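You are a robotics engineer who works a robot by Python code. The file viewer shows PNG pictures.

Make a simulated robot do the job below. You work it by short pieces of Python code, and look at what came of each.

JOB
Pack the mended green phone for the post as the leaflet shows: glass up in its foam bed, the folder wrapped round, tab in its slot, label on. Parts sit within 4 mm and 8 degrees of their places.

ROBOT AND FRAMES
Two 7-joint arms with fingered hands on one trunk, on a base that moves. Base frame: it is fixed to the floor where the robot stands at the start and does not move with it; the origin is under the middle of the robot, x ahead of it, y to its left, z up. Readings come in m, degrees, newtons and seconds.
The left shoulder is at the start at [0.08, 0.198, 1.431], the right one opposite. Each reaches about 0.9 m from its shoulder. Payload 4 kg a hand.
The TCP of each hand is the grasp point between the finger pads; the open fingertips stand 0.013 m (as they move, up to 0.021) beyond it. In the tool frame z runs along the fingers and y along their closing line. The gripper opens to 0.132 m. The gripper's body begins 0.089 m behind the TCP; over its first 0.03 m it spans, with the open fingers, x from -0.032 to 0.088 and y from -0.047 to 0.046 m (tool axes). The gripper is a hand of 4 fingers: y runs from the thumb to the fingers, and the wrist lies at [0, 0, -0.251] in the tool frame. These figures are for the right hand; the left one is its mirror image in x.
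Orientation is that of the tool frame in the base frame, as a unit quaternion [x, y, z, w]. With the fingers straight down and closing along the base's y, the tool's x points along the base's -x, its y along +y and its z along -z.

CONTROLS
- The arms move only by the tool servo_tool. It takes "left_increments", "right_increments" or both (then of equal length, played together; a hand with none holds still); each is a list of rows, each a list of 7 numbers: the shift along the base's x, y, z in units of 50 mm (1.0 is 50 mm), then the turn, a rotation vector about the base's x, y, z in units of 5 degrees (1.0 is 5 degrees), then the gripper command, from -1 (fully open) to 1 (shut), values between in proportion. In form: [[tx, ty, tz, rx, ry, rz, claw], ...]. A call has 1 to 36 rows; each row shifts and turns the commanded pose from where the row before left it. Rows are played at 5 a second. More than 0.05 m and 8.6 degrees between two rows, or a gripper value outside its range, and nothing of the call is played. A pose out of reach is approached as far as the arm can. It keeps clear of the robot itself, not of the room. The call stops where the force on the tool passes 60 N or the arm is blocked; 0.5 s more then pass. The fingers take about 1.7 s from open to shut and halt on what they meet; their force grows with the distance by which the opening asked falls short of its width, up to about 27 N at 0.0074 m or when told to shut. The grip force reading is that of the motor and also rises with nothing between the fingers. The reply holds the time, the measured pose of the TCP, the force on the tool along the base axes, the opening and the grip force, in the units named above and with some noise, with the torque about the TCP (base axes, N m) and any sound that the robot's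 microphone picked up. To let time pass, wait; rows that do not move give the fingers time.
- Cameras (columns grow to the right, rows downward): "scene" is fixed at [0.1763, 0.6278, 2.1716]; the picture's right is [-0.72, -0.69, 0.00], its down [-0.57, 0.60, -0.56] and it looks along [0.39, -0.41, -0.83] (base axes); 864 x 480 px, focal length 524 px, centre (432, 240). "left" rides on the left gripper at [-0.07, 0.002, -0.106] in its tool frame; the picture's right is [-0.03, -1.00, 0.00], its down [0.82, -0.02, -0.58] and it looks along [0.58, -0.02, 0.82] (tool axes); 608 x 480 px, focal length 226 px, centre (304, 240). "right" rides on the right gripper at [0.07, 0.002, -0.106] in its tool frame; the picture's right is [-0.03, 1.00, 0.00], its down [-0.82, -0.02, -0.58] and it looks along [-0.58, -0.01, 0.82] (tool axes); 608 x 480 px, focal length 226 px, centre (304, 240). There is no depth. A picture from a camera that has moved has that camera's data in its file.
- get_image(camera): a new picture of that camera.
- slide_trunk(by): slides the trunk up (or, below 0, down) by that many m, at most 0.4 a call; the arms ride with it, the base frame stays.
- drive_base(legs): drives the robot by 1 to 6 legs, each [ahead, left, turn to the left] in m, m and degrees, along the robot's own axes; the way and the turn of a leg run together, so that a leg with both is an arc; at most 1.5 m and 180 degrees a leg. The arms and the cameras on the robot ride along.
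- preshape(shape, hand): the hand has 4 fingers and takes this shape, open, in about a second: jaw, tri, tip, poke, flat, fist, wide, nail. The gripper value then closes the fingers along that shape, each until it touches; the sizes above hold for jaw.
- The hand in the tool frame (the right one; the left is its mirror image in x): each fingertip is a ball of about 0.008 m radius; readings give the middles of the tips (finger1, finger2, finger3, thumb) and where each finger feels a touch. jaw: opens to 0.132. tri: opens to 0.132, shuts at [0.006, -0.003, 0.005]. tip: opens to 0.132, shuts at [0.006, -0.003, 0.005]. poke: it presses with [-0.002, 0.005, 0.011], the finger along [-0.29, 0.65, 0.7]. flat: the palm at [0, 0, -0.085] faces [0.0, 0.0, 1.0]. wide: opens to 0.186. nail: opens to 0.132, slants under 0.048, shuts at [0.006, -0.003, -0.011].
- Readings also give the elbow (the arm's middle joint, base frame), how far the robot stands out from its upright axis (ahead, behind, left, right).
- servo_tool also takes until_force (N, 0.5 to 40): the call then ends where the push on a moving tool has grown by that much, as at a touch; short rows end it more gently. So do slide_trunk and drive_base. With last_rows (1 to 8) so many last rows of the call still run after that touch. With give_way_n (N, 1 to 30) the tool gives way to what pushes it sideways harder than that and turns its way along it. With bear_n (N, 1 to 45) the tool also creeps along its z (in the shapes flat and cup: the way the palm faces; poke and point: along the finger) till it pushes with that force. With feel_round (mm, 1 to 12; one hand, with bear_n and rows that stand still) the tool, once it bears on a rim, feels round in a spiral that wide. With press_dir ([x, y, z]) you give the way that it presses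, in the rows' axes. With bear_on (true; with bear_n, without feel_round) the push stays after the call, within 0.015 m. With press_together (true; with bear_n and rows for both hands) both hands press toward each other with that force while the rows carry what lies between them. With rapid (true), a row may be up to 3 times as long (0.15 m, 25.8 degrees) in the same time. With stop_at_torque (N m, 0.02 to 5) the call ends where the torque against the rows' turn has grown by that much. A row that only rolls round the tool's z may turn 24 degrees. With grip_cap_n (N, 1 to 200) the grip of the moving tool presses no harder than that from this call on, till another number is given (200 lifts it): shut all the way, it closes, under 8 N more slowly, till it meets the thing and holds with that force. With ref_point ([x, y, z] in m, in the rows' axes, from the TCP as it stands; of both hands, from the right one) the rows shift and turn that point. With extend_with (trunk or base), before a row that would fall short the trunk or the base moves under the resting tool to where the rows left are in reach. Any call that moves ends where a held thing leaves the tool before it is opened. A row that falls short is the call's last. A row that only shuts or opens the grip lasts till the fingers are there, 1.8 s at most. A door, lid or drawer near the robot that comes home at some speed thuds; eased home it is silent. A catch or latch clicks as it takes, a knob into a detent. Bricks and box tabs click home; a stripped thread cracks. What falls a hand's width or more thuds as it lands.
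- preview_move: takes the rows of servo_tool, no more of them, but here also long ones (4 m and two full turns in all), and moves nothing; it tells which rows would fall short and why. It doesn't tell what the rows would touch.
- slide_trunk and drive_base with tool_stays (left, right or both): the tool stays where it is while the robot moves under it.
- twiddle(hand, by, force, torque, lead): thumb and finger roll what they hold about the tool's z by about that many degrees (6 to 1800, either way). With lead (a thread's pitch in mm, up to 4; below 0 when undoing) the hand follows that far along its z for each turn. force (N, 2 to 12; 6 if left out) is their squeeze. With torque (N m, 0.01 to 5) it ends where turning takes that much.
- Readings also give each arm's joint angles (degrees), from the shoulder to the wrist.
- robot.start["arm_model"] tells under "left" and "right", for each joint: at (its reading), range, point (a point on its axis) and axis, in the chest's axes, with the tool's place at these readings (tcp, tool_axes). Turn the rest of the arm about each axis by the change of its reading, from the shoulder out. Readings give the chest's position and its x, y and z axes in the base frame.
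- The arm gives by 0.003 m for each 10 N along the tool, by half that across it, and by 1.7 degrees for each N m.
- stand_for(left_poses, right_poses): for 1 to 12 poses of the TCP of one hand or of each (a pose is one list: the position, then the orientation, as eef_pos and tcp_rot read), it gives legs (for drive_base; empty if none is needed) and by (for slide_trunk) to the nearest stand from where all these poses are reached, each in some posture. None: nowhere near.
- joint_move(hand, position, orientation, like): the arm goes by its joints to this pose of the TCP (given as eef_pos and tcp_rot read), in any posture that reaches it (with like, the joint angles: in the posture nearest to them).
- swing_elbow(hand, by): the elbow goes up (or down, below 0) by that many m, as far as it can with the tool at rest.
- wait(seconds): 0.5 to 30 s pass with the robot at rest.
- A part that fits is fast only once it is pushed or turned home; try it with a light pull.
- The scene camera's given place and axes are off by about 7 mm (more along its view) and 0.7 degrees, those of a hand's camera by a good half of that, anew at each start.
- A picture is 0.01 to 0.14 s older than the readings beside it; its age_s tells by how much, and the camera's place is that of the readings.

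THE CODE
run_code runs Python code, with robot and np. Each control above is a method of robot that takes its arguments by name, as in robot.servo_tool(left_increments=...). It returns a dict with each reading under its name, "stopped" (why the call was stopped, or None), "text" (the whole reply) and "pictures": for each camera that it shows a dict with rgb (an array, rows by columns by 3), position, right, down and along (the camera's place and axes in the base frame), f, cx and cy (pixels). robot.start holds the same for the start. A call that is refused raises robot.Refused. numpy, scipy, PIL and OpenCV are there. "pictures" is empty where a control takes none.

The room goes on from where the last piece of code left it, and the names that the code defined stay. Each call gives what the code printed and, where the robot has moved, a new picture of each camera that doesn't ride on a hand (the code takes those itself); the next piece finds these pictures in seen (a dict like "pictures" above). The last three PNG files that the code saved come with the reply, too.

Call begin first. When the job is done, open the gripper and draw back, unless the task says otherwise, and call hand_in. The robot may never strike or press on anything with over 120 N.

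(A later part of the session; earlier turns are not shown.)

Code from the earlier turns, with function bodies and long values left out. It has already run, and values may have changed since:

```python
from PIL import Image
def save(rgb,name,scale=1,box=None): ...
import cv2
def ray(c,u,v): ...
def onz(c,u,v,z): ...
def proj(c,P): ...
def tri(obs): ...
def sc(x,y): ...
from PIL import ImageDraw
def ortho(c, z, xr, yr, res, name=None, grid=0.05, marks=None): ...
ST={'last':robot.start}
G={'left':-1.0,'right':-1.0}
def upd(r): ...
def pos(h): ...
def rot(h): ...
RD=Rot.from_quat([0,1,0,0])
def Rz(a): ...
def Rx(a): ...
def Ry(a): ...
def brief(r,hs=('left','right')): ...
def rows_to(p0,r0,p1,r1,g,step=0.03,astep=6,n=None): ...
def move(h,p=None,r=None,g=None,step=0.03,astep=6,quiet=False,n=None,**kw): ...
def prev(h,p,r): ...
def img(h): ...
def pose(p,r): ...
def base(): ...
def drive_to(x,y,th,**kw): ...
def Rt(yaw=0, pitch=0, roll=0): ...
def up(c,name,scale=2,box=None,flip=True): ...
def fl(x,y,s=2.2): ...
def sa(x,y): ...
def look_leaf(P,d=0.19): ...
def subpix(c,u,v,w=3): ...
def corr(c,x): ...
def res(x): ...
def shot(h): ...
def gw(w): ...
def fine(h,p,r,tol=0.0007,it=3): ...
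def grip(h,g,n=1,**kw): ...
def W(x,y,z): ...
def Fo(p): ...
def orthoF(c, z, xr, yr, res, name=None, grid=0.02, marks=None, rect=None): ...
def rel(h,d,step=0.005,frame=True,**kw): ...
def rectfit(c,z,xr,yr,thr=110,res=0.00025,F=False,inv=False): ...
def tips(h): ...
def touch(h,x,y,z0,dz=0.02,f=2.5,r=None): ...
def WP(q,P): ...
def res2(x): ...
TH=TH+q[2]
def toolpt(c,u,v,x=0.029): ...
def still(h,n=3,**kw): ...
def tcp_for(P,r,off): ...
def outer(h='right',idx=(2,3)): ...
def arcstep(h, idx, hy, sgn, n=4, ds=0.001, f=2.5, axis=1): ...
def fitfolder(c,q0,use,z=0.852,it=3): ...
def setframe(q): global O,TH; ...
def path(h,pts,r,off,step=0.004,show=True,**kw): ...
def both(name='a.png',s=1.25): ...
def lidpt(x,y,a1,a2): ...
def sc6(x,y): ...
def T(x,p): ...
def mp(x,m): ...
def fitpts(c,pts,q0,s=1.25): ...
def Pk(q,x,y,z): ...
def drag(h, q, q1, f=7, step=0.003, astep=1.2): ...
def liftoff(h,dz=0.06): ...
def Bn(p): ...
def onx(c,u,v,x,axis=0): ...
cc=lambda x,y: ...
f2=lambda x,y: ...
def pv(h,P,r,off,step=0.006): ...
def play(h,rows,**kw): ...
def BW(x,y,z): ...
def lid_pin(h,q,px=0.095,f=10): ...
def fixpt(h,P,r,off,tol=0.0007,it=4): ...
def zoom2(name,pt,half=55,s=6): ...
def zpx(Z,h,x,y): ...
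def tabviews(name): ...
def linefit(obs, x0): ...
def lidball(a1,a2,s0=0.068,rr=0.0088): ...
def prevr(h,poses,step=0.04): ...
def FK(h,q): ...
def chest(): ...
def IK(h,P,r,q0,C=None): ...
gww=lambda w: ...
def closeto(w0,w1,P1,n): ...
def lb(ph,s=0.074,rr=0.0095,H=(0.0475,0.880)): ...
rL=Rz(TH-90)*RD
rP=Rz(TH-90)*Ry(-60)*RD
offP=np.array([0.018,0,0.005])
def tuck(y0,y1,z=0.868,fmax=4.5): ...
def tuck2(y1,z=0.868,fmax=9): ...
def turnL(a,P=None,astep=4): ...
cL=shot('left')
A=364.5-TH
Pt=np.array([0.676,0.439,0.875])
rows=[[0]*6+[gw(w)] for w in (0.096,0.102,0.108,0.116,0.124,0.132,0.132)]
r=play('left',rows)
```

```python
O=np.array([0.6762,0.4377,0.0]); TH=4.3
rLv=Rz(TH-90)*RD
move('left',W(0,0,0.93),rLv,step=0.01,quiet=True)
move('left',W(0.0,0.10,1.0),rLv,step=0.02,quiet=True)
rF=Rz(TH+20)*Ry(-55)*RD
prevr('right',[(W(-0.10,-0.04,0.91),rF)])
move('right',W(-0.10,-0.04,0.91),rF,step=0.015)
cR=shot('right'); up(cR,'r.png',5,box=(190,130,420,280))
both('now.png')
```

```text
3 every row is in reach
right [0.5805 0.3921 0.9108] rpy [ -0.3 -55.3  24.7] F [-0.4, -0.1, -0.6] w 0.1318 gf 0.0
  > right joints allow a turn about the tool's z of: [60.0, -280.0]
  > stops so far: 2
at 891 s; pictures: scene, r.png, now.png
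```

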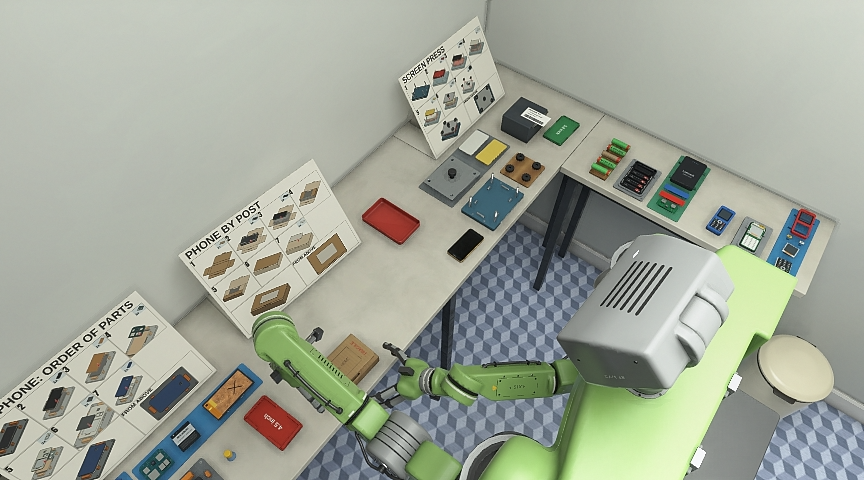

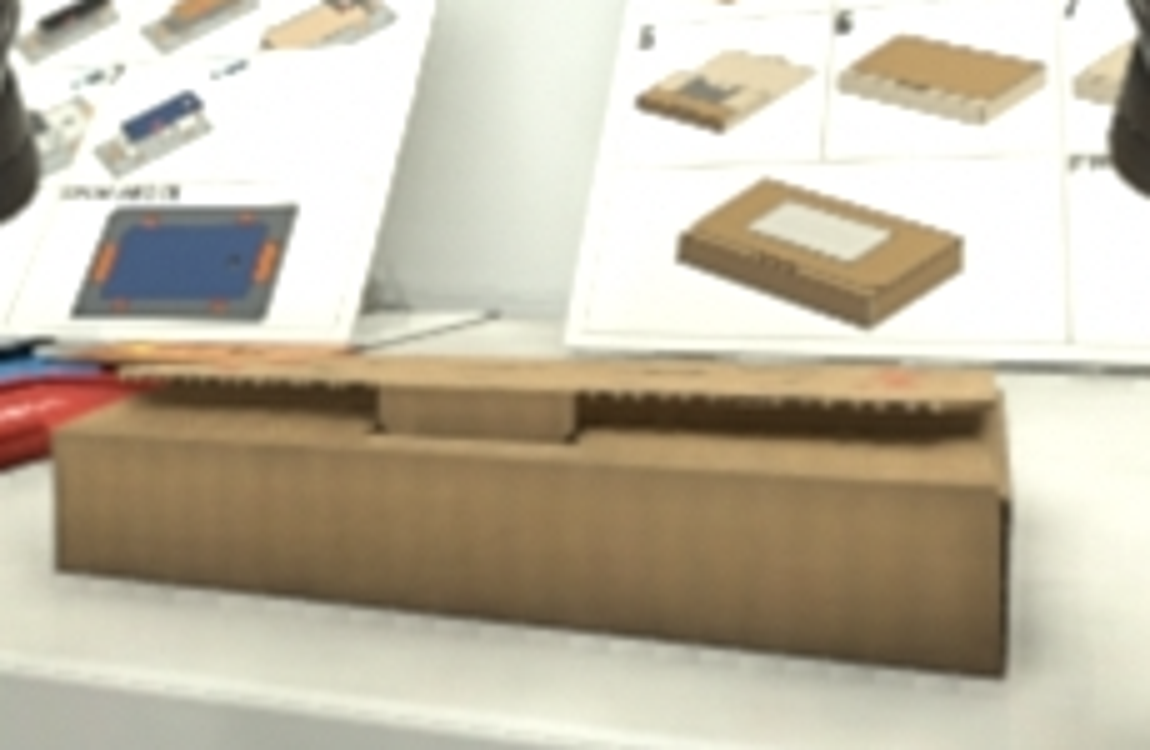

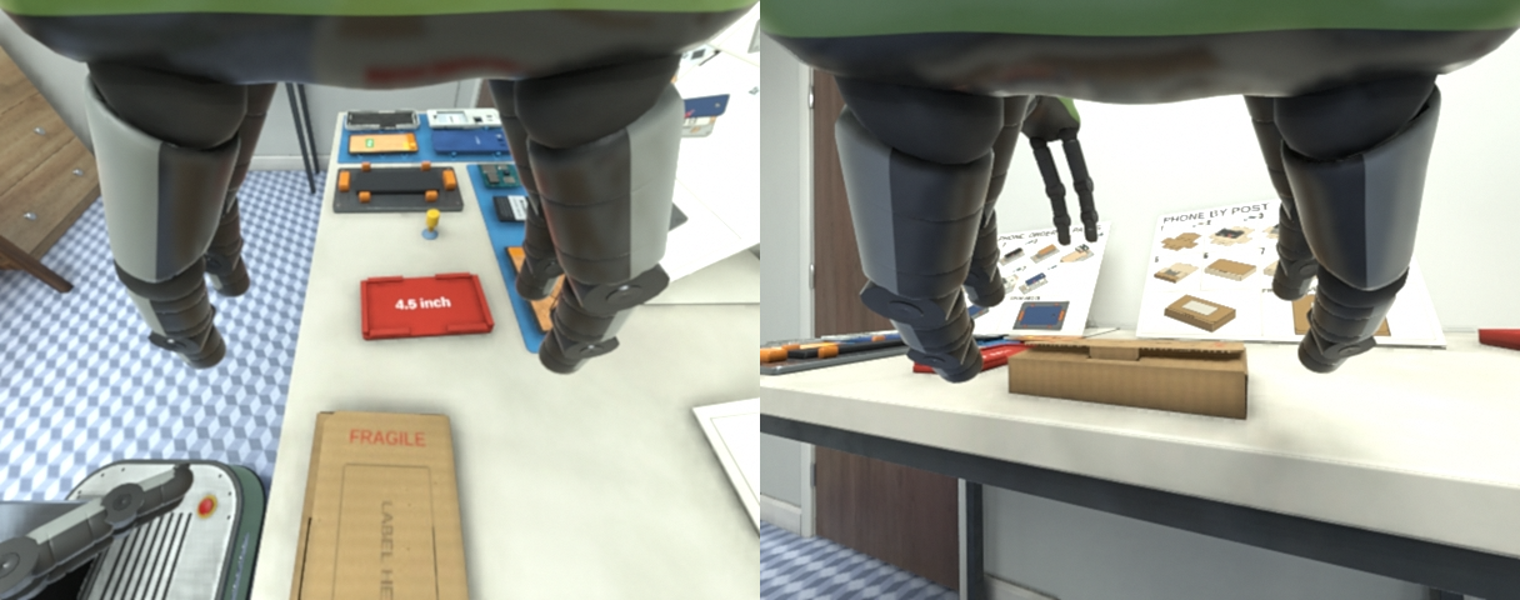

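```python
move('right',W(-0.125,-0.05,0.905),rF,step=0.015,quiet=True)
move('left',W(-0.030,0,0.94),rLv,g=gw(0.004),step=0.02,quiet=True); still('left',4)
fine('left',W(-0.030,0,0.910),rLv,it=2)
def heard(r): return [l for l in r['text'].split('\n') if 'heard' in l]
def pressdown(h,x,y,fmax=9,n=24,dz=0.001):
    for i in range(n):
        P=Fo(pos(h)); d=Rz(TH).apply([(x-P[0])*0.3,(y-P[1])*0.3,-dz])
        r=play(h,[list(d/0.05)+[0,0,0,G[h]]]+[[0]*6+[G[h]]]*2)
        F=Rz(-TH).apply(r[h+'_force']); print(Fo(pos(h)),F.round(1),heard(r))
        if F[2]>fmax: break
pressdown('left',-0.030,0)
cR=shot('right'); up(cR,'r.png',5,box=(190,130,420,280))
```

```text
left [0.6468 0.4371 0.9094] rpy [  0.1   0.1 -85.5] F [-0.4, 0.1, 0.3] w 0.0029 gf 0.0
  > left joints allow a turn about the tool's z of: [320.0, -40.0]
  > stops so far: 2
[-0.0303  0.0012  0.9078] [ 0.5 -0.3  0.3] []
[-0.0299 -0.0008  0.9075] [-0.1 -0.7  0.1] []
[-0.0296  0.0007  0.9047] [-0.2 -0.2  0.4] []
[-0.03    0.      0.9062] [ 0.8 -0.5 -0.4] []
[-0.031  -0.0001  0.9045] [ 0.4 -0.2 -0.1] []
[-0.0304 -0.0006  0.9044] [0.6 0.1 0.8] []
[-0.0302 -0.0002  0.9013] [ 0.3  0.9 -0.5] []
[-0.0301  0.0003  0.9018] [ 0.7  1.2 -0.1] []
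[-0.0302  0.0012  0.9009] [ 0.5 -0.6 -0.1] []
[-0.0299 -0.0012  0.9003] [-0.8  1.1  0.8] []
[-0.0303  0.0005  0.8994] [-0.3  0.2  0.5] []
[-0.0296 -0.0001  0.8991] [-0.6  0.1  0. ] ['heard: click']
[-0.0294  0.001   0.8974] [ 0.2 -0.6  0.1] []
[-0.0311  0.0007  0.8962] [-0.5 -0.2  2.1] []
[-0.0309  0.0005  0.8957] [-0.9  1.1  3.3] ['heard: click']
[-0.0297 -0.0007  0.8942] [-1.2  0.1  3.4] []
[-0.0295 -0.0008  0.8938] [0.2 1.1 3.2] []
[-0.0289 -0.0008  0.8941] [ 0.2 -0.5  4.1] []
[-0.029  -0.0008  0.8939] [ 0.5 -0.3  5.3] []
[-0.0288 -0.0007  0.8941] [ 1.1 -1.8  6.6] []
[-0.0291 -0.0006  0.8938] [ 0.  -0.9  8.7] []
[-0.029  -0.0006  0.8938] [-0.9 -1.5 10.9] []
at 914 s; pictures: scene, r.png
```

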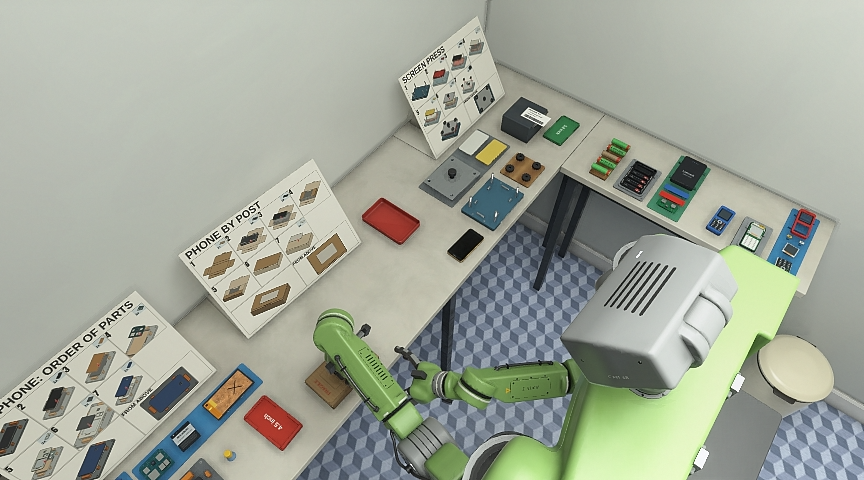

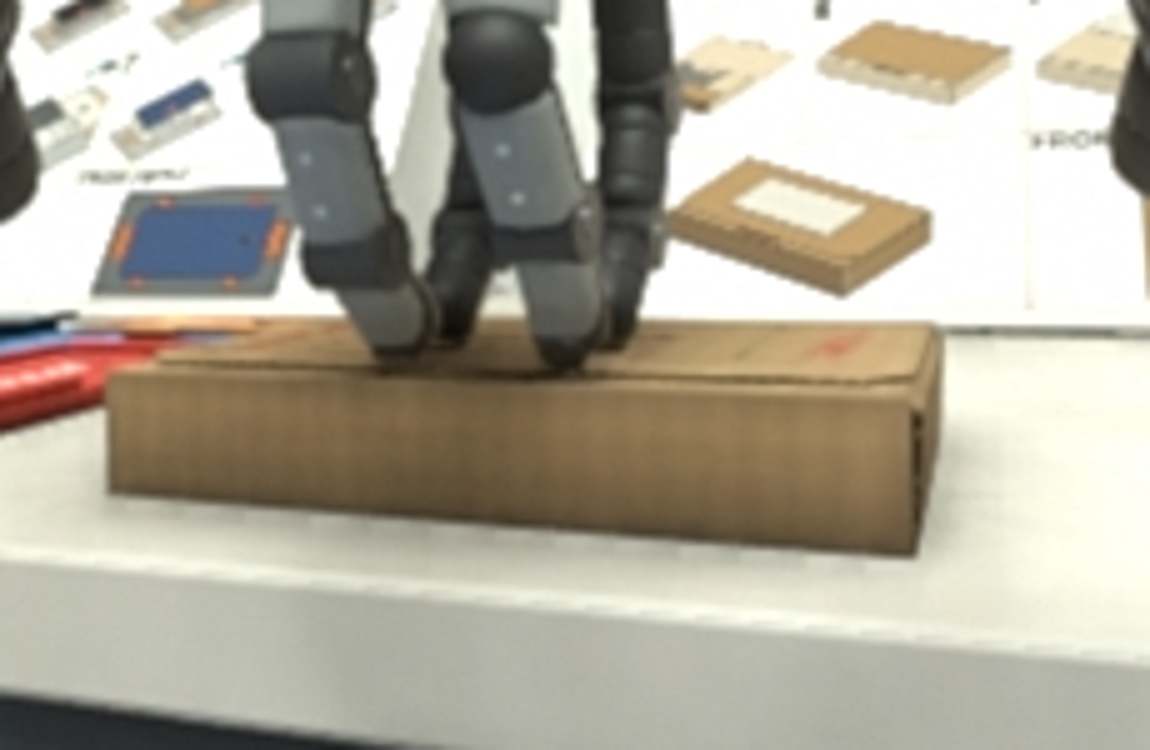

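```python
r=upd(robot.wait(seconds=2))
for i in range(14):
    r=play('left',[[0,0,0.001/0.05,0,0,0,G['left']]]+[[0]*6+[G['left']]]*2)
    print(Fo(pos('left')),Rz(-TH).apply(r['left_force']).round(1),heard(r))
r=rel('left',[0,0,0.02],step=0.004)
cR=shot('right'); up(cR,'r1.png',5,box=(190,130,420,280))
r=upd(robot.wait(seconds=10)); print(heard(r))
cR=shot('right'); up(cR,'r2.png',5,box=(190,130,420,280))
```

```text
[-0.029  -0.0005  0.8937] [-1.  -1.5  9. ] []
[-0.0292 -0.0004  0.8938] [ 0.6 -1.7  7.3] []
[-0.0293 -0.0004  0.8942] [ 1.3 -0.6  5.8] []
[-0.0314  0.0006  0.8945] [ 1.4 -0.6  5.4] []
[-0.0317  0.0006  0.8947] [ 0.9 -0.6  2.4] []
[-0.0319  0.0011  0.8933] [ 0.2 -0.4  0.4] []
[-0.0297  0.0008  0.8947] [-0.1  0.   1.6] []
[-0.0296  0.0003  0.8951] [-0.3  0.  -0.1] []
[-0.0311  0.0003  0.8975] [ 0.7  0.2 -0.7] ['heard: click']
[-0.0309  0.0006  0.8975] [ 0.2 -0.3  0. ] []
[-0.0316  0.0018  0.8998] [ 0.6 -0.9  0.5] []
[-0.0319  0.0019  0.9   ] [-0.7  0.3  0.2] []
[-0.0298  0.0005  0.9008] [-0.1 -0.7  0.4] []
[-0.0303  0.0017  0.9013] [ 0.7  0.7 -1. ] []
left Fo [-0.0309  0.0001  0.9202] F [-0.1, 0.0, 0.3] 
[]
at 937 s; pictures: scene, r1.png, r2.png
```

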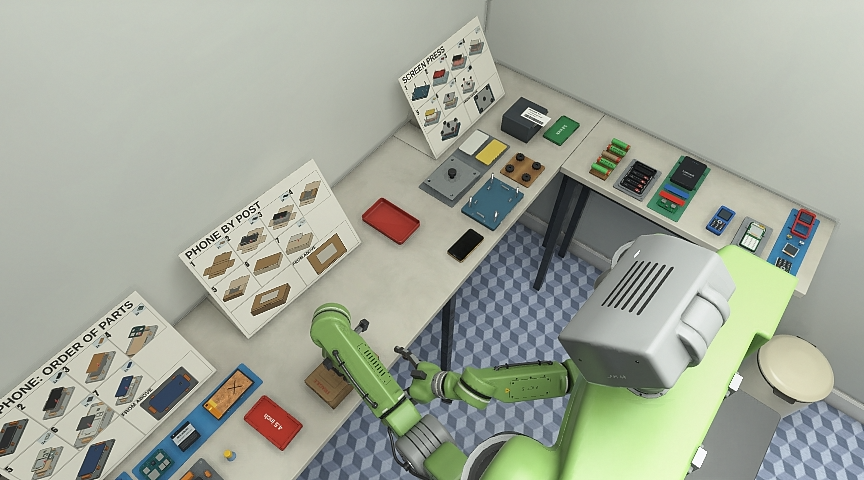

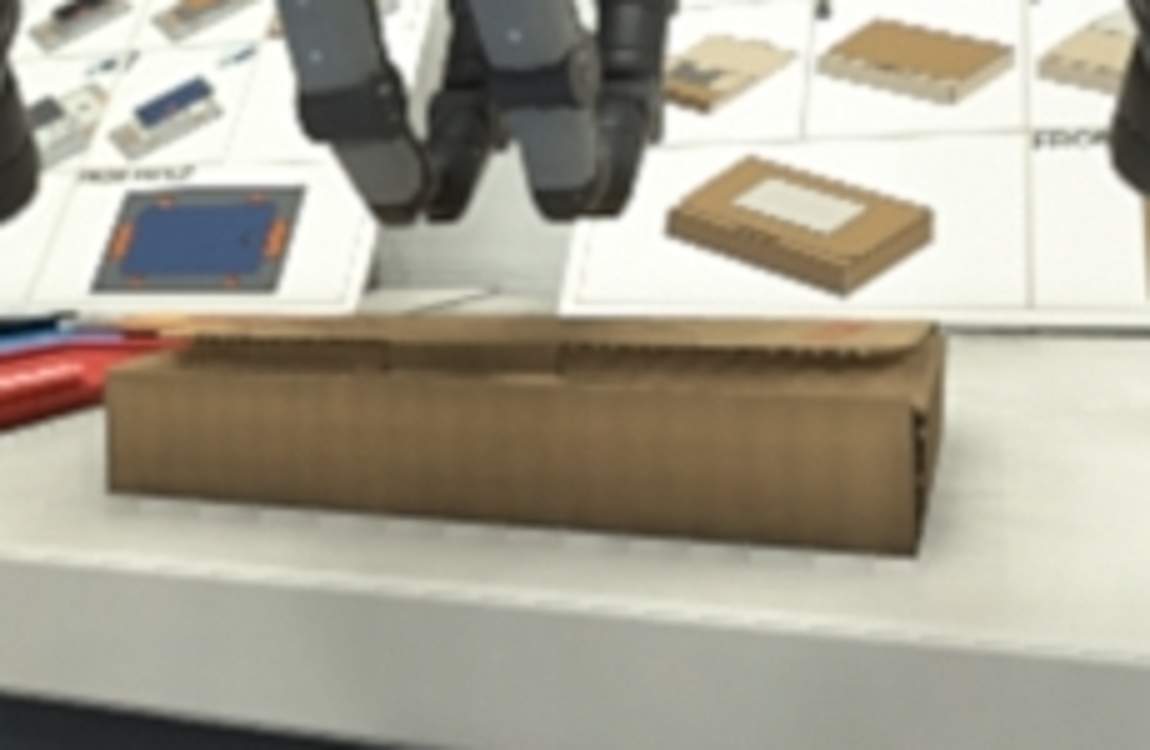

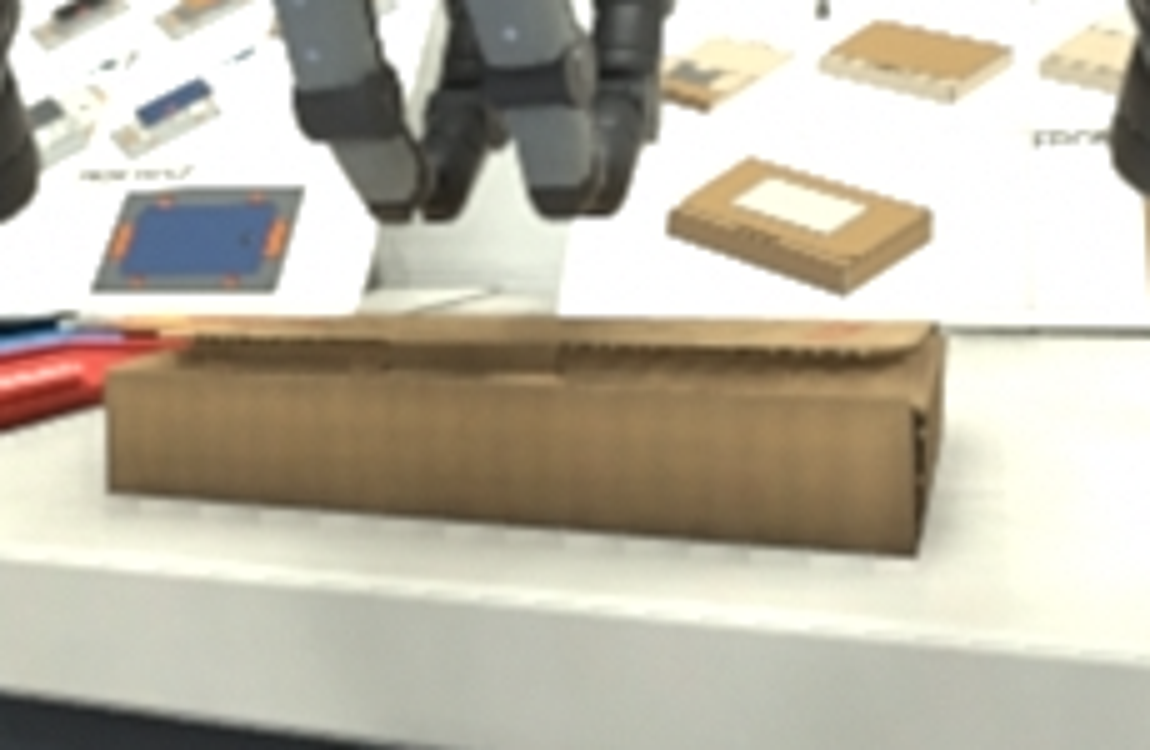

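```python
def gapview(name,c=None):
    c=c or shot('right')
    ys=np.arange(0.095,-0.095,-0.0002); zs=np.arange(0.900,0.845,-0.0002)
    Y,Zz=np.meshgrid(ys,zs)
    P=O+Rz(TH).apply(np.stack([np.full(Y.size,-0.0435),Y.ravel(),Zz.ravel()],1))
    D=P-np.array(c['position']); zz=D@np.array(c['along'])
    U=(c['cx']+c['f']*(D@np.array(c['right']))/zz).reshape(Y.shape); V=(c['cy']+c['f']*(D@np.array(c['down']))/zz).reshape(Y.shape)
    im=Image.fromarray(cv2.remap(np.asarray(c['rgb']).astype(np.uint8),(U-0.5).astype(np.float32),(V-0.5).astype(np.float32),cv2.INTER_CUBIC))
    d=ImageDraw.Draw(im,'RGBA')
    for z in np.arange(0.874,0.8921,0.002):
        v=(0.900-z)/0.0002
        for x0 in (0,250,680): d.line([(x0,v),(x0+14,v)],fill=(0,255,255,255))
        d.text((16,v-5),'%d'%round(z*1000),fill=(0,0,255,255))
    if name: im.save(name)
    return im
def stack(ims,name):
    I=Image.new('RGB',(ims[0].width,sum(i.height for i in ims))); y=0
    for i in ims: I.paste(i,(0,y)); y+=i.height
    I.save(name)
ims=[gapview(None)]
move('left',W(-0.030,0,0.903),rLv,step=0.005,quiet=True)
r=play('left',[[0,0,-0.001/0.05,0,0,0,G['left']]]*16,until_force=7); print(Fo(pos('left')),r['left_force'],heard(r))
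r=still('left',15,bear_n=18); print(Fo(pos('left')),r['left_force'],heard(r))
ims.append(gapview(None))
r=play('left',[[0,0,0.015/0.05,0,0,0,G['left']]]*2+[[0]*6+[G['left']]]*5); print(Fo(pos('left')),r['left_force'],heard(r))
ims.append(gapview(None))
stack(ims,'g.png')
```

```text
[-0.0303 -0.0004  0.8926] [0.7, -1.2, 1.9] ['heard: click']
[-0.0314  0.0013  0.8926] [-2.9, 1.4, 17.8] []
[-0.0297  0.0011  0.9143] [0.4, 0.5, -0.2] ['heard: click']
at 947 s; pictures: scene, g.png
```

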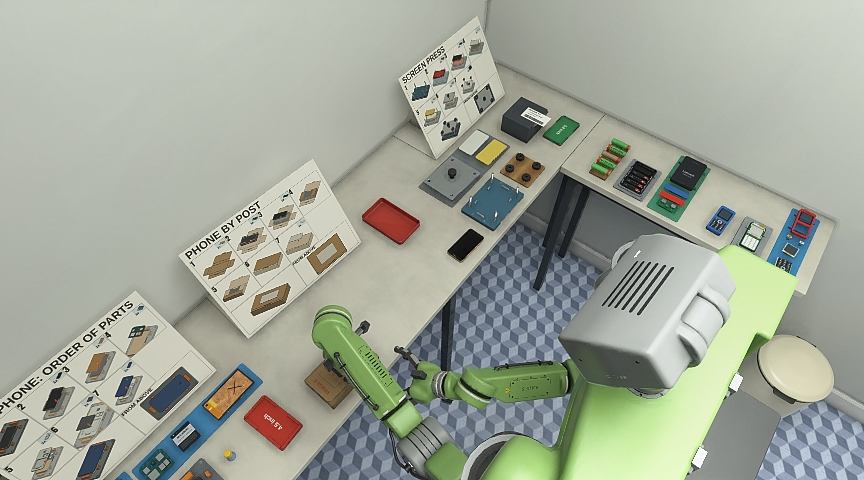

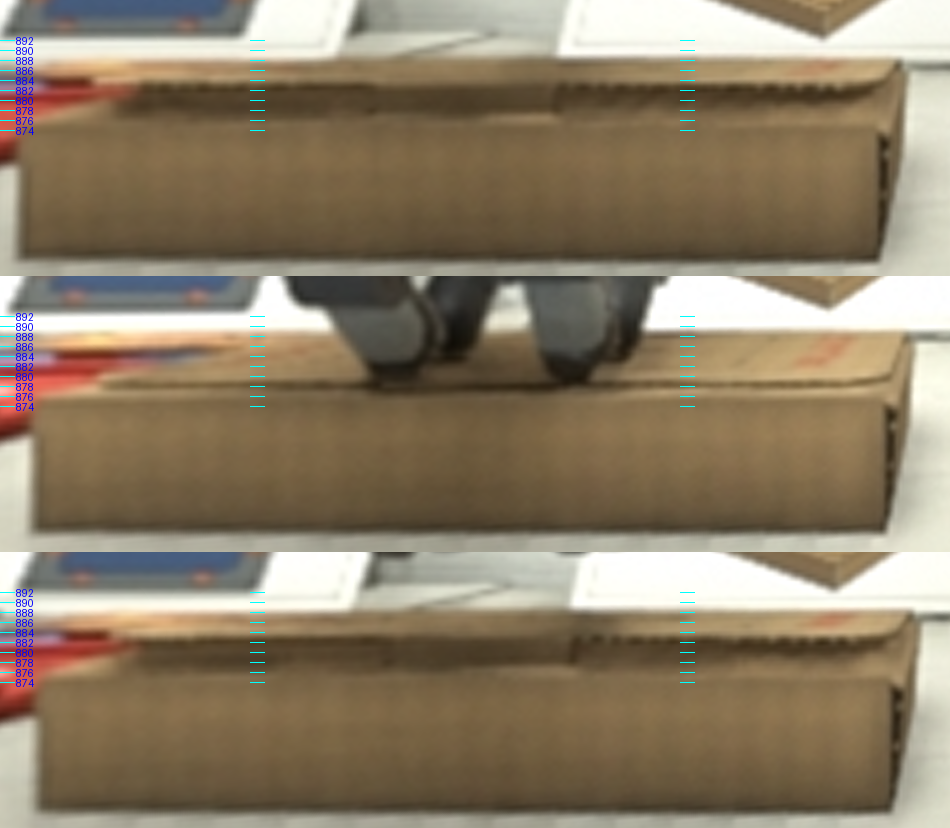

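```python
setframe([0.0005,-0.003,0])
move('left',W(-0.030,0,0.903),rLv,step=0.004,quiet=True)
r=upd(robot.wait(seconds=4)); print('free',Fo(pos('left')),r['left_force'])
log=[]
def st(dz):
    P=Fo(pos('left')); d=Rz(TH).apply([(-0.030-P[0])*0.3,(0-P[1])*0.3,dz])
    r1=play('left',[list(d/0.05)+[0,0,0,G['left']]]); r=upd(robot.wait(seconds=3))
    F=Rz(-TH).apply(r['left_force']); print(Fo(pos('left')),F.round(1),[t is not None for t in (r.get('left_touch') or [])],heard(r1),heard(r)); return F[2]
for i in range(22):
    if st(-0.0007)>5: break
print('up')
for i in range(16):
    st(0.0007)
    if pos('left')[2]>0.901: break
```

```text
frame [0.6769 0.4347 0.    ] 4.3
free [-0.0312 -0.0003  0.9036] [-0.4, -0.1, -0.3]
[-0.0316 -0.0007  0.9025] [-0.5 -0.4 -1.1] [] [] []
[-0.0302 -0.0007  0.9022] [-0.3 -0.3  0. ] [] [] []
[-0.03    0.0003  0.9007] [-0.   0.8 -0.5] [] [] []
[-0.0297 -0.0011  0.9012] [-0.   0.9  0.3] [] [] []
[-0.0302  0.0001  0.9005] [ 0.9  0.2 -0.3] [] [] []
[-0.0281 -0.0007  0.8979] [-0.1 -0.7  0.4] [] [] []
[-0.0298 -0.0001  0.8979] [-0.4 -0.2 -0.4] [] [] []
[-0.0302  0.0001  0.8982] [-0.  -0.1  1.2] [] [] []
[-0.0304  0.      0.8973] [-0.9  0.2  1. ] [False, False, True, False] [] []
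[-0.0305  0.      0.8974] [-0.4  0.1  1.2] [False, False, True, True] [] []
[-0.0304  0.0001  0.8955] [ 0.3 -0.6  0.6] [False, False, False, True] [] ['heard: click']
[-0.0303  0.      0.8957] [0.6 0.8 0.5] [False, False, False, True] [] []
[-0.0305 -0.0003  0.8951] [ 0.3 -0.4  1. ] [False, True, False, False] [] []
[-0.0294  0.0006  0.8946] [-0.5 -1.1  0.5] [True, False, False, False] [] []
[-0.0298  0.0006  0.8939] [-0.1  0.7  3.1] [True, False, False, False] [] []
[-0.0289 -0.0013  0.893 ] [-0.4  0.7  3.4] [True, False, False, False] [] []
[-0.0287 -0.0012  0.893 ] [ 0.8 -0.3  4.2] [True, False, False, False] [] []
[-0.0305  0.0015  0.8935] [-0.9 -0.1  6.2] [True, True, True, True] [] []
up
[-0.0301  0.0011  0.8926] [0.8 0.7 3.2] [True, False, True, False] [] []
[-0.0296 -0.0004  0.8935] [1.1 1.3 3.5] [True, False, False, False] [] []
[-0.03   -0.0004  0.8934] [-0.  -0.3  2.3] [True, True, False, False] [] []
[-0.0305 -0.0003  0.8937] [ 1.  -0.5  1.6] [True, False, False, False] [] []
[-0.0306 -0.0001  0.8941] [-0.7 -0.1  1.6] [False, False, False, True] [] []
[-0.0306 -0.0001  0.8942] [-1.  -0.9 -0.1] [] [] []
[-0.031   0.0002  0.8946] [ 0.8 -0.3  0.3] [] [] []
[-0.0288 -0.0006  0.8962] [-0.8 -0.6  1.3] [False, False, False, True] ['heard: click'] []
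[-0.0291 -0.0005  0.8968] [ 0.1 -0.7  0.7] [False, False, False, True] [] []
[-0.0304 -0.0017  0.8964] [0.2 1.2 0. ] [False, False, False, True] [] []
[-0.0302  0.0005  0.8993] [-0.8  1.   0.5] [] [] []
[-0.0301  0.0002  0.8986] [-0.3 -0.4  0.1] [] [] []
[-0.0306 -0.0004  0.8994] [-0.5  0.5 -0.2] [] [] []
[-0.0296  0.0006  0.9017] [0.  0.1 0.2] [] [] []
at 1063 s; pictures: scene
```

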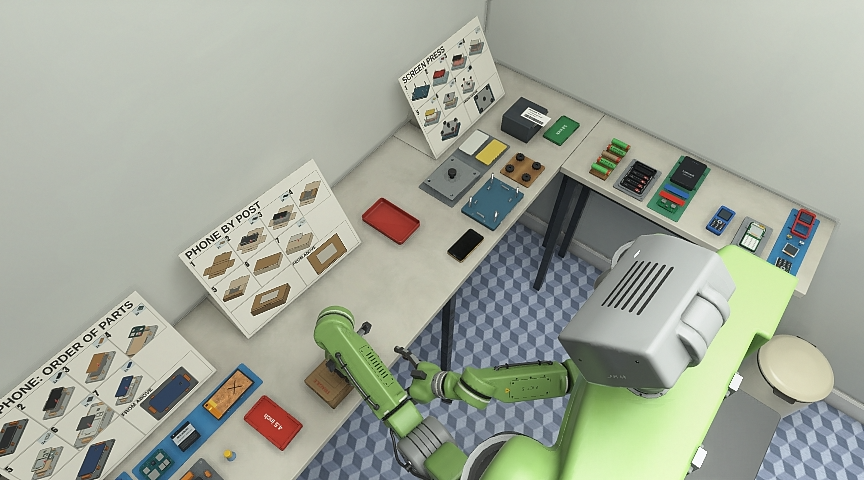

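```python
move('left',W(-0.02,0.0,0.97),rLv,step=0.015,quiet=True)
r=upd(robot.preshape(shape='wide',hand='left')); G['left']=-1
rA=Rz(TH)*Ry(-20)*Rz(180)*RD
move('left',W(-0.02,0.0,0.97),Rz(TH+180)*RD,step=0.015,astep=7,quiet=True)
prevr('left',[(W(-0.01,0,0.90),rA),(W(-0.01,0,0.88),rA)])
move('left',W(-0.012,0,0.92),rA,step=0.01)
grip('left',gww(0.176))
print(ST['last']['left_fingertips'],tips('left'))
cL=shot('left'); orthoF(cL,0.881,(-0.07,0.07),(-0.11,0.11),0.00022,'o.png',0.02)
both('now.png')
```

```text
4 every row is in reach
left [0.6656 0.4331 0.9197] rpy [  -0.2   19.6 -175.5] F [-0.2, 0.2, -0.1] w 0.1857 gf 0.0
  > left joints allow a turn about the tool's z of: [240.0, -110.0]
  > stops so far: 2
left [0.6654 0.4333 0.9196] rpy [  -0.2   19.6 -175.5] F [0.4, -0.5, 0.3] w 0.1732 gf 0.0
  > left joints allow a turn about the tool's z of: [240.0, -110.0]
  > stops so far: 2
[[-0.0175, 0.0948, -0.0076], [0.0174, 0.0945, -0.0075], [0.0178, -0.0938, -0.0072], [-0.0191, -0.0945, -0.009]] [[-0.0302 -0.0955  0.9207]
 [ 0.0027 -0.095   0.9323]
 [ 0.0023  0.0933  0.9326]
 [-0.033   0.0938  0.9219]]
at 1071 s; pictures: scene, o.png, now.png
```

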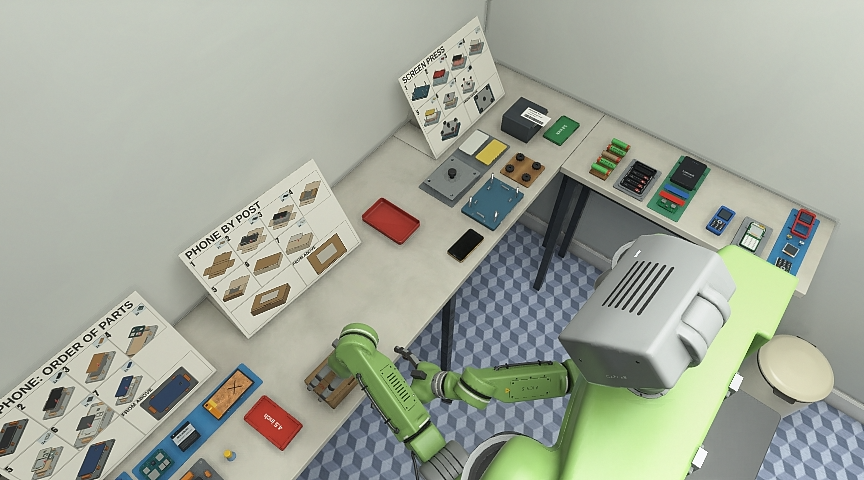

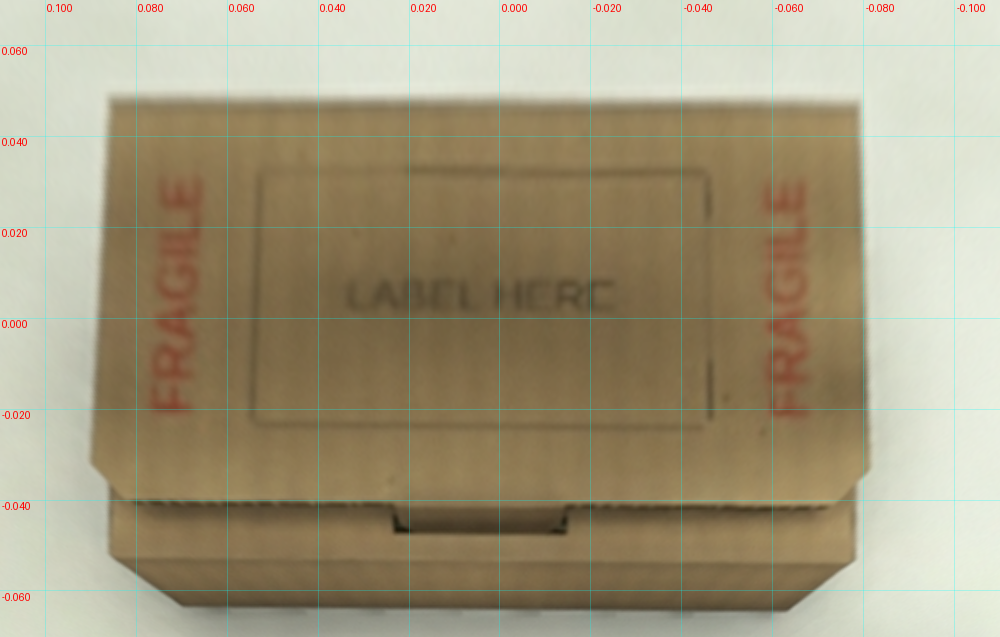

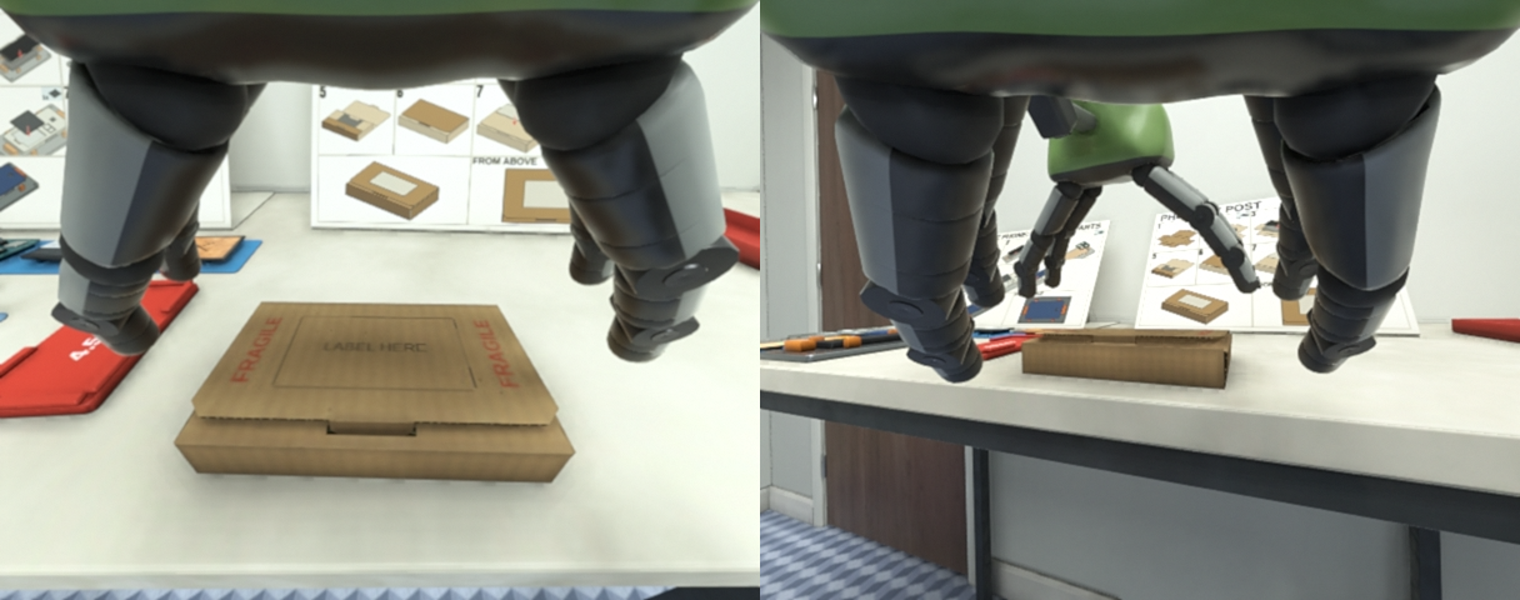

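```python
setframe([-0.001,0.0036,-0.4])
rA=Rz(TH)*Ry(-20)*Rz(180)*RD
grip('left',gww(0.182))
offA=np.array([-0.018,0,-0.006])
path('left',[(-0.026,0,0.900)],rA,offA,step=0.008)
r=path('left',[(-0.026,0,0.8825)],rA,offA,step=0.003,until_force=2.5)
fixpt('left',(-0.026,0,0.8825),rA,offA,it=3)
rows=[[0]*6+[gww(w)] for w in (0.177,0.173,0.169,0.165,0.161,0.158,0.158,0.158)]
G['left']=gww(0.158)
r=play('left',rows,grip_cap_n=5); brief(r,('left',)); print(tips('left'),r.get('left_touch'))
both('now.png')
```

```text
frame [0.6757 0.4383 0.    ] 3.9
left [0.6654 0.4333 0.9197] rpy [  -0.2   19.6 -175.5] F [-0.5, -0.2, -0.1] w 0.1822 gf 0.1
  > left joints allow a turn about the tool's z of: [240.0, -110.0]
  > stops so far: 2
left pt [-0.0256 -0.0003  0.8999] F [-0.4  0.5 -0.5] [] 
  > stops so far: 2
left pt [-0.0263  0.0009  0.8825] F [ 0.5 -0.3 -0.2] [] 
  > stops so far: 2
left fix [-0.0254  0.0005  0.8835] [0.6, -0.6, -0.4]
left [0.6687 0.4382 0.8843] rpy [  -0.1   20.1 -176.5] F [-0.7, 0.5, 1.6] w 0.1595 gf 5.0
  > left joints allow a turn about the tool's z of: [240.0, -100.0]
  > stops so far: 2
[[-0.0257 -0.0881  0.8809]
 [ 0.0102 -0.0772  0.8897]
 [ 0.0118  0.08    0.8899]
 [-0.026   0.0906  0.8824]] [[-0.0189, 0.0805, -0.005], None, None, [-0.0187, -0.0837, -0.005]]
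at 1079 s; pictures: scene, now.png
```

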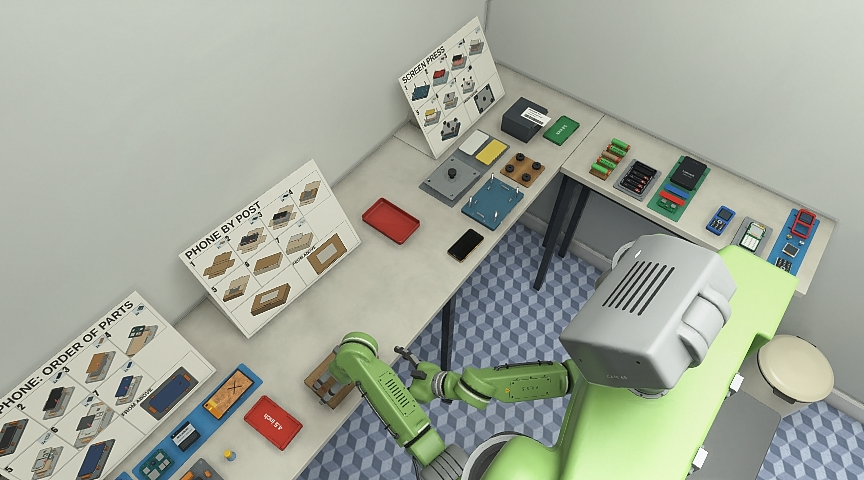

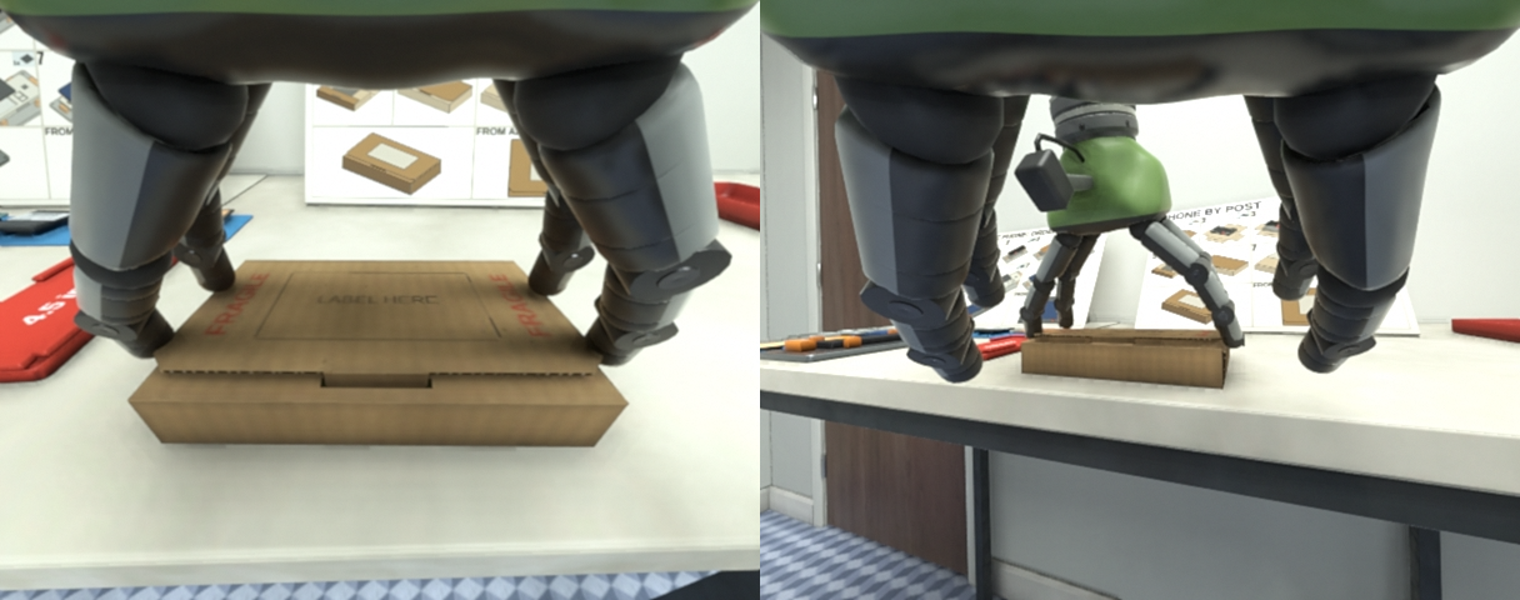

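```python
ims=[]
for i in range(6):
    d=Rz(TH).apply([0.0001,0,0.0015])
    r=play('left',[list(d/0.05)+[0,0,0,G['left']]]+[[0]*6+[G['left']]]*3)
    print(Fo(pos('left')),Rz(-TH).apply(r['left_force']).round(1),heard(r),r['stopped'] or '')
    if i%2==1: ims.append(gapview(None))
stack(ims,'g.png')
both('now.png')
```

```text
[-0.0071  0.0007  0.8844] [-0.9 -0.2  0.8] [] 
[-0.0068 -0.      0.8864] [-0.4  0.  -0.2] [] 
[-0.0072 -0.0012  0.8887] [-0.4 -0.4  0.9] [] 
[-0.0071 -0.0001  0.8919] [ 0.1 -0.8  1.8] ['heard: click'] 
[-0.0062  0.0002  0.8896] [ 0.5 -0.3 -0.2] [] 
[-0.0055  0.0015  0.8928] [ 0.7 -0.4 -0.2] ['heard: click, click, click']
at 1086 s; pictures: scene, g.png, now.png
```

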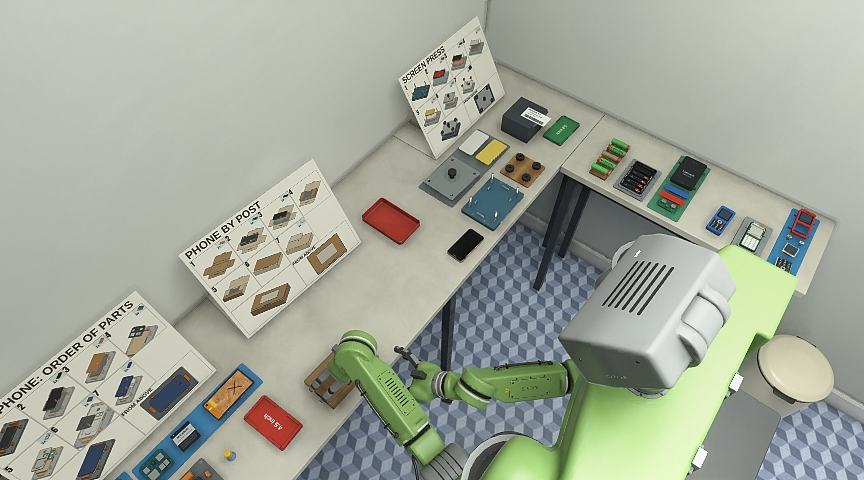

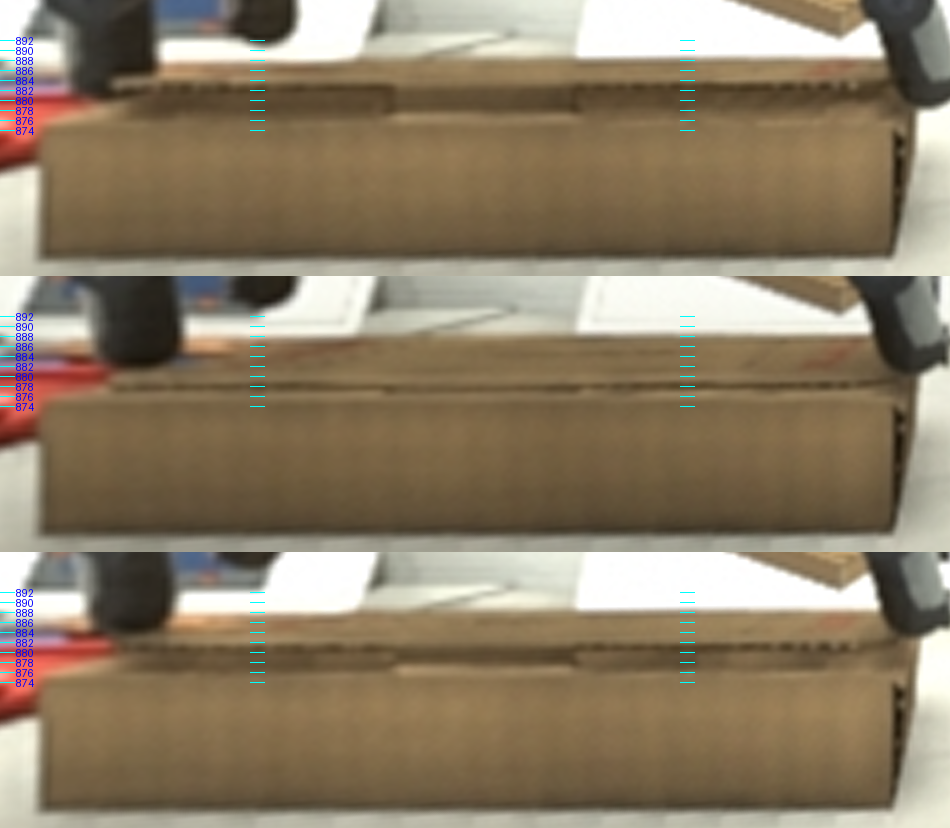

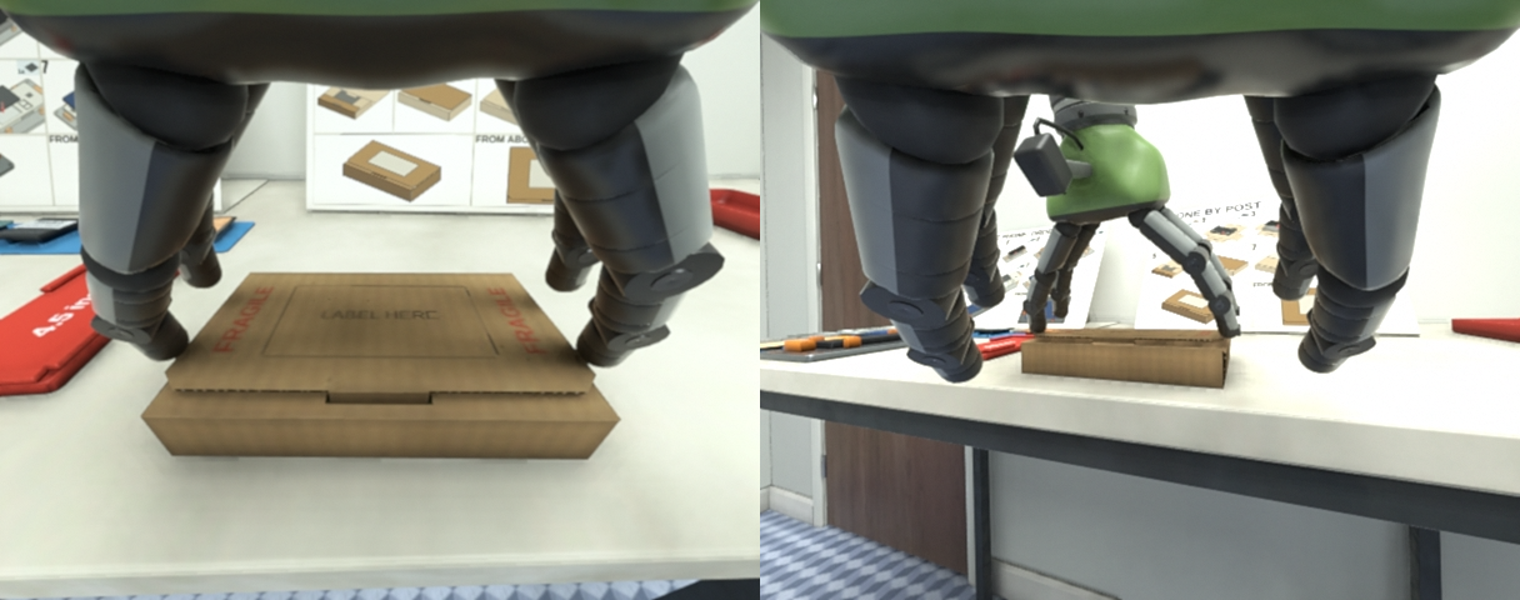

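```python
grip('left',gww(0.180)); 
rel('left',[0,0,0.06],step=0.008)
ims=[gapview(None)]
r=upd(robot.preshape(shape='jaw',hand='left')); G['left']=-1
rH=Rz(TH+90)*RD
move('left',W(0,0.05,0.95),Rz(TH+180)*RD,step=0.015,quiet=True)
move('left',W(0,0.05,0.94),rH,step=0.015,astep=7,quiet=True)
fine('left',W(0,0.05,0.905),rH,it=2)
r=move('left',W(0,0.05,0.8725),rH,step=0.004,until_force=3,quiet=True)
fine('left',W(0,0.05,0.8725),rH,it=2)
def pinchL(cap=12):
    G['left']=gw(0.086)
    r=play('left',[[0]*6+[gw(w)] for w in (0.113,0.106,0.101,0.096,0.091,0.086,0.086,0.086,0.086,0.086)],grip_cap_n=cap); print('pinch',r['left_grip_width'],r['left_grip_force'],heard(r),r['stopped'] or ''); return r
def openL(w=0.116):
    G['left']=gw(w)
    r=play('left',[[0]*6+[gw(x)] for x in (0.096,0.102,0.108,w,w,w,w)]); print('open',r['left_grip_width'],heard(r),r['stopped'] or ''); return r
pinchL(); ims.append(gapview(None))
openL(); ims.append(gapview(None))
stack(ims,'g.png')
both('now.png')
```

```text
left [0.6699 0.4394 0.8928] rpy [  -0.1   20.1 -176.5] F [-0.6, -0.7, -0.5] w 0.1811 gf 0.1
  > left joints allow a turn about the tool's z of: [240.0, -100.0]
  > stops so far: 2
left Fo [-0.0064  0.0006  0.9524] F [0.2, -0.3, -0.3] 
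left [0.672  0.4883 0.9056] rpy [ 0.1  0.2 94.1] F [-0.3, -0.2, -0.6] w 0.1317 gf 0.0
  > left joints allow a turn about the tool's z of: [140.0, -220.0]
  > stops so far: 2
left [0.6714 0.4879 0.8702] rpy [ 0.3  0.2 94. ] F [0.6, -0.6, -0.6] w 0.1317 gf 0.1
  > left joints allow a turn about the tool's z of: [140.0, -210.0]
  > stops so far: 2
pinch 0.1027 12.0 ['heard: click'] 
open 0.1157 ['heard: click']
at 1105 s; pictures: scene, g.png, now.png
```

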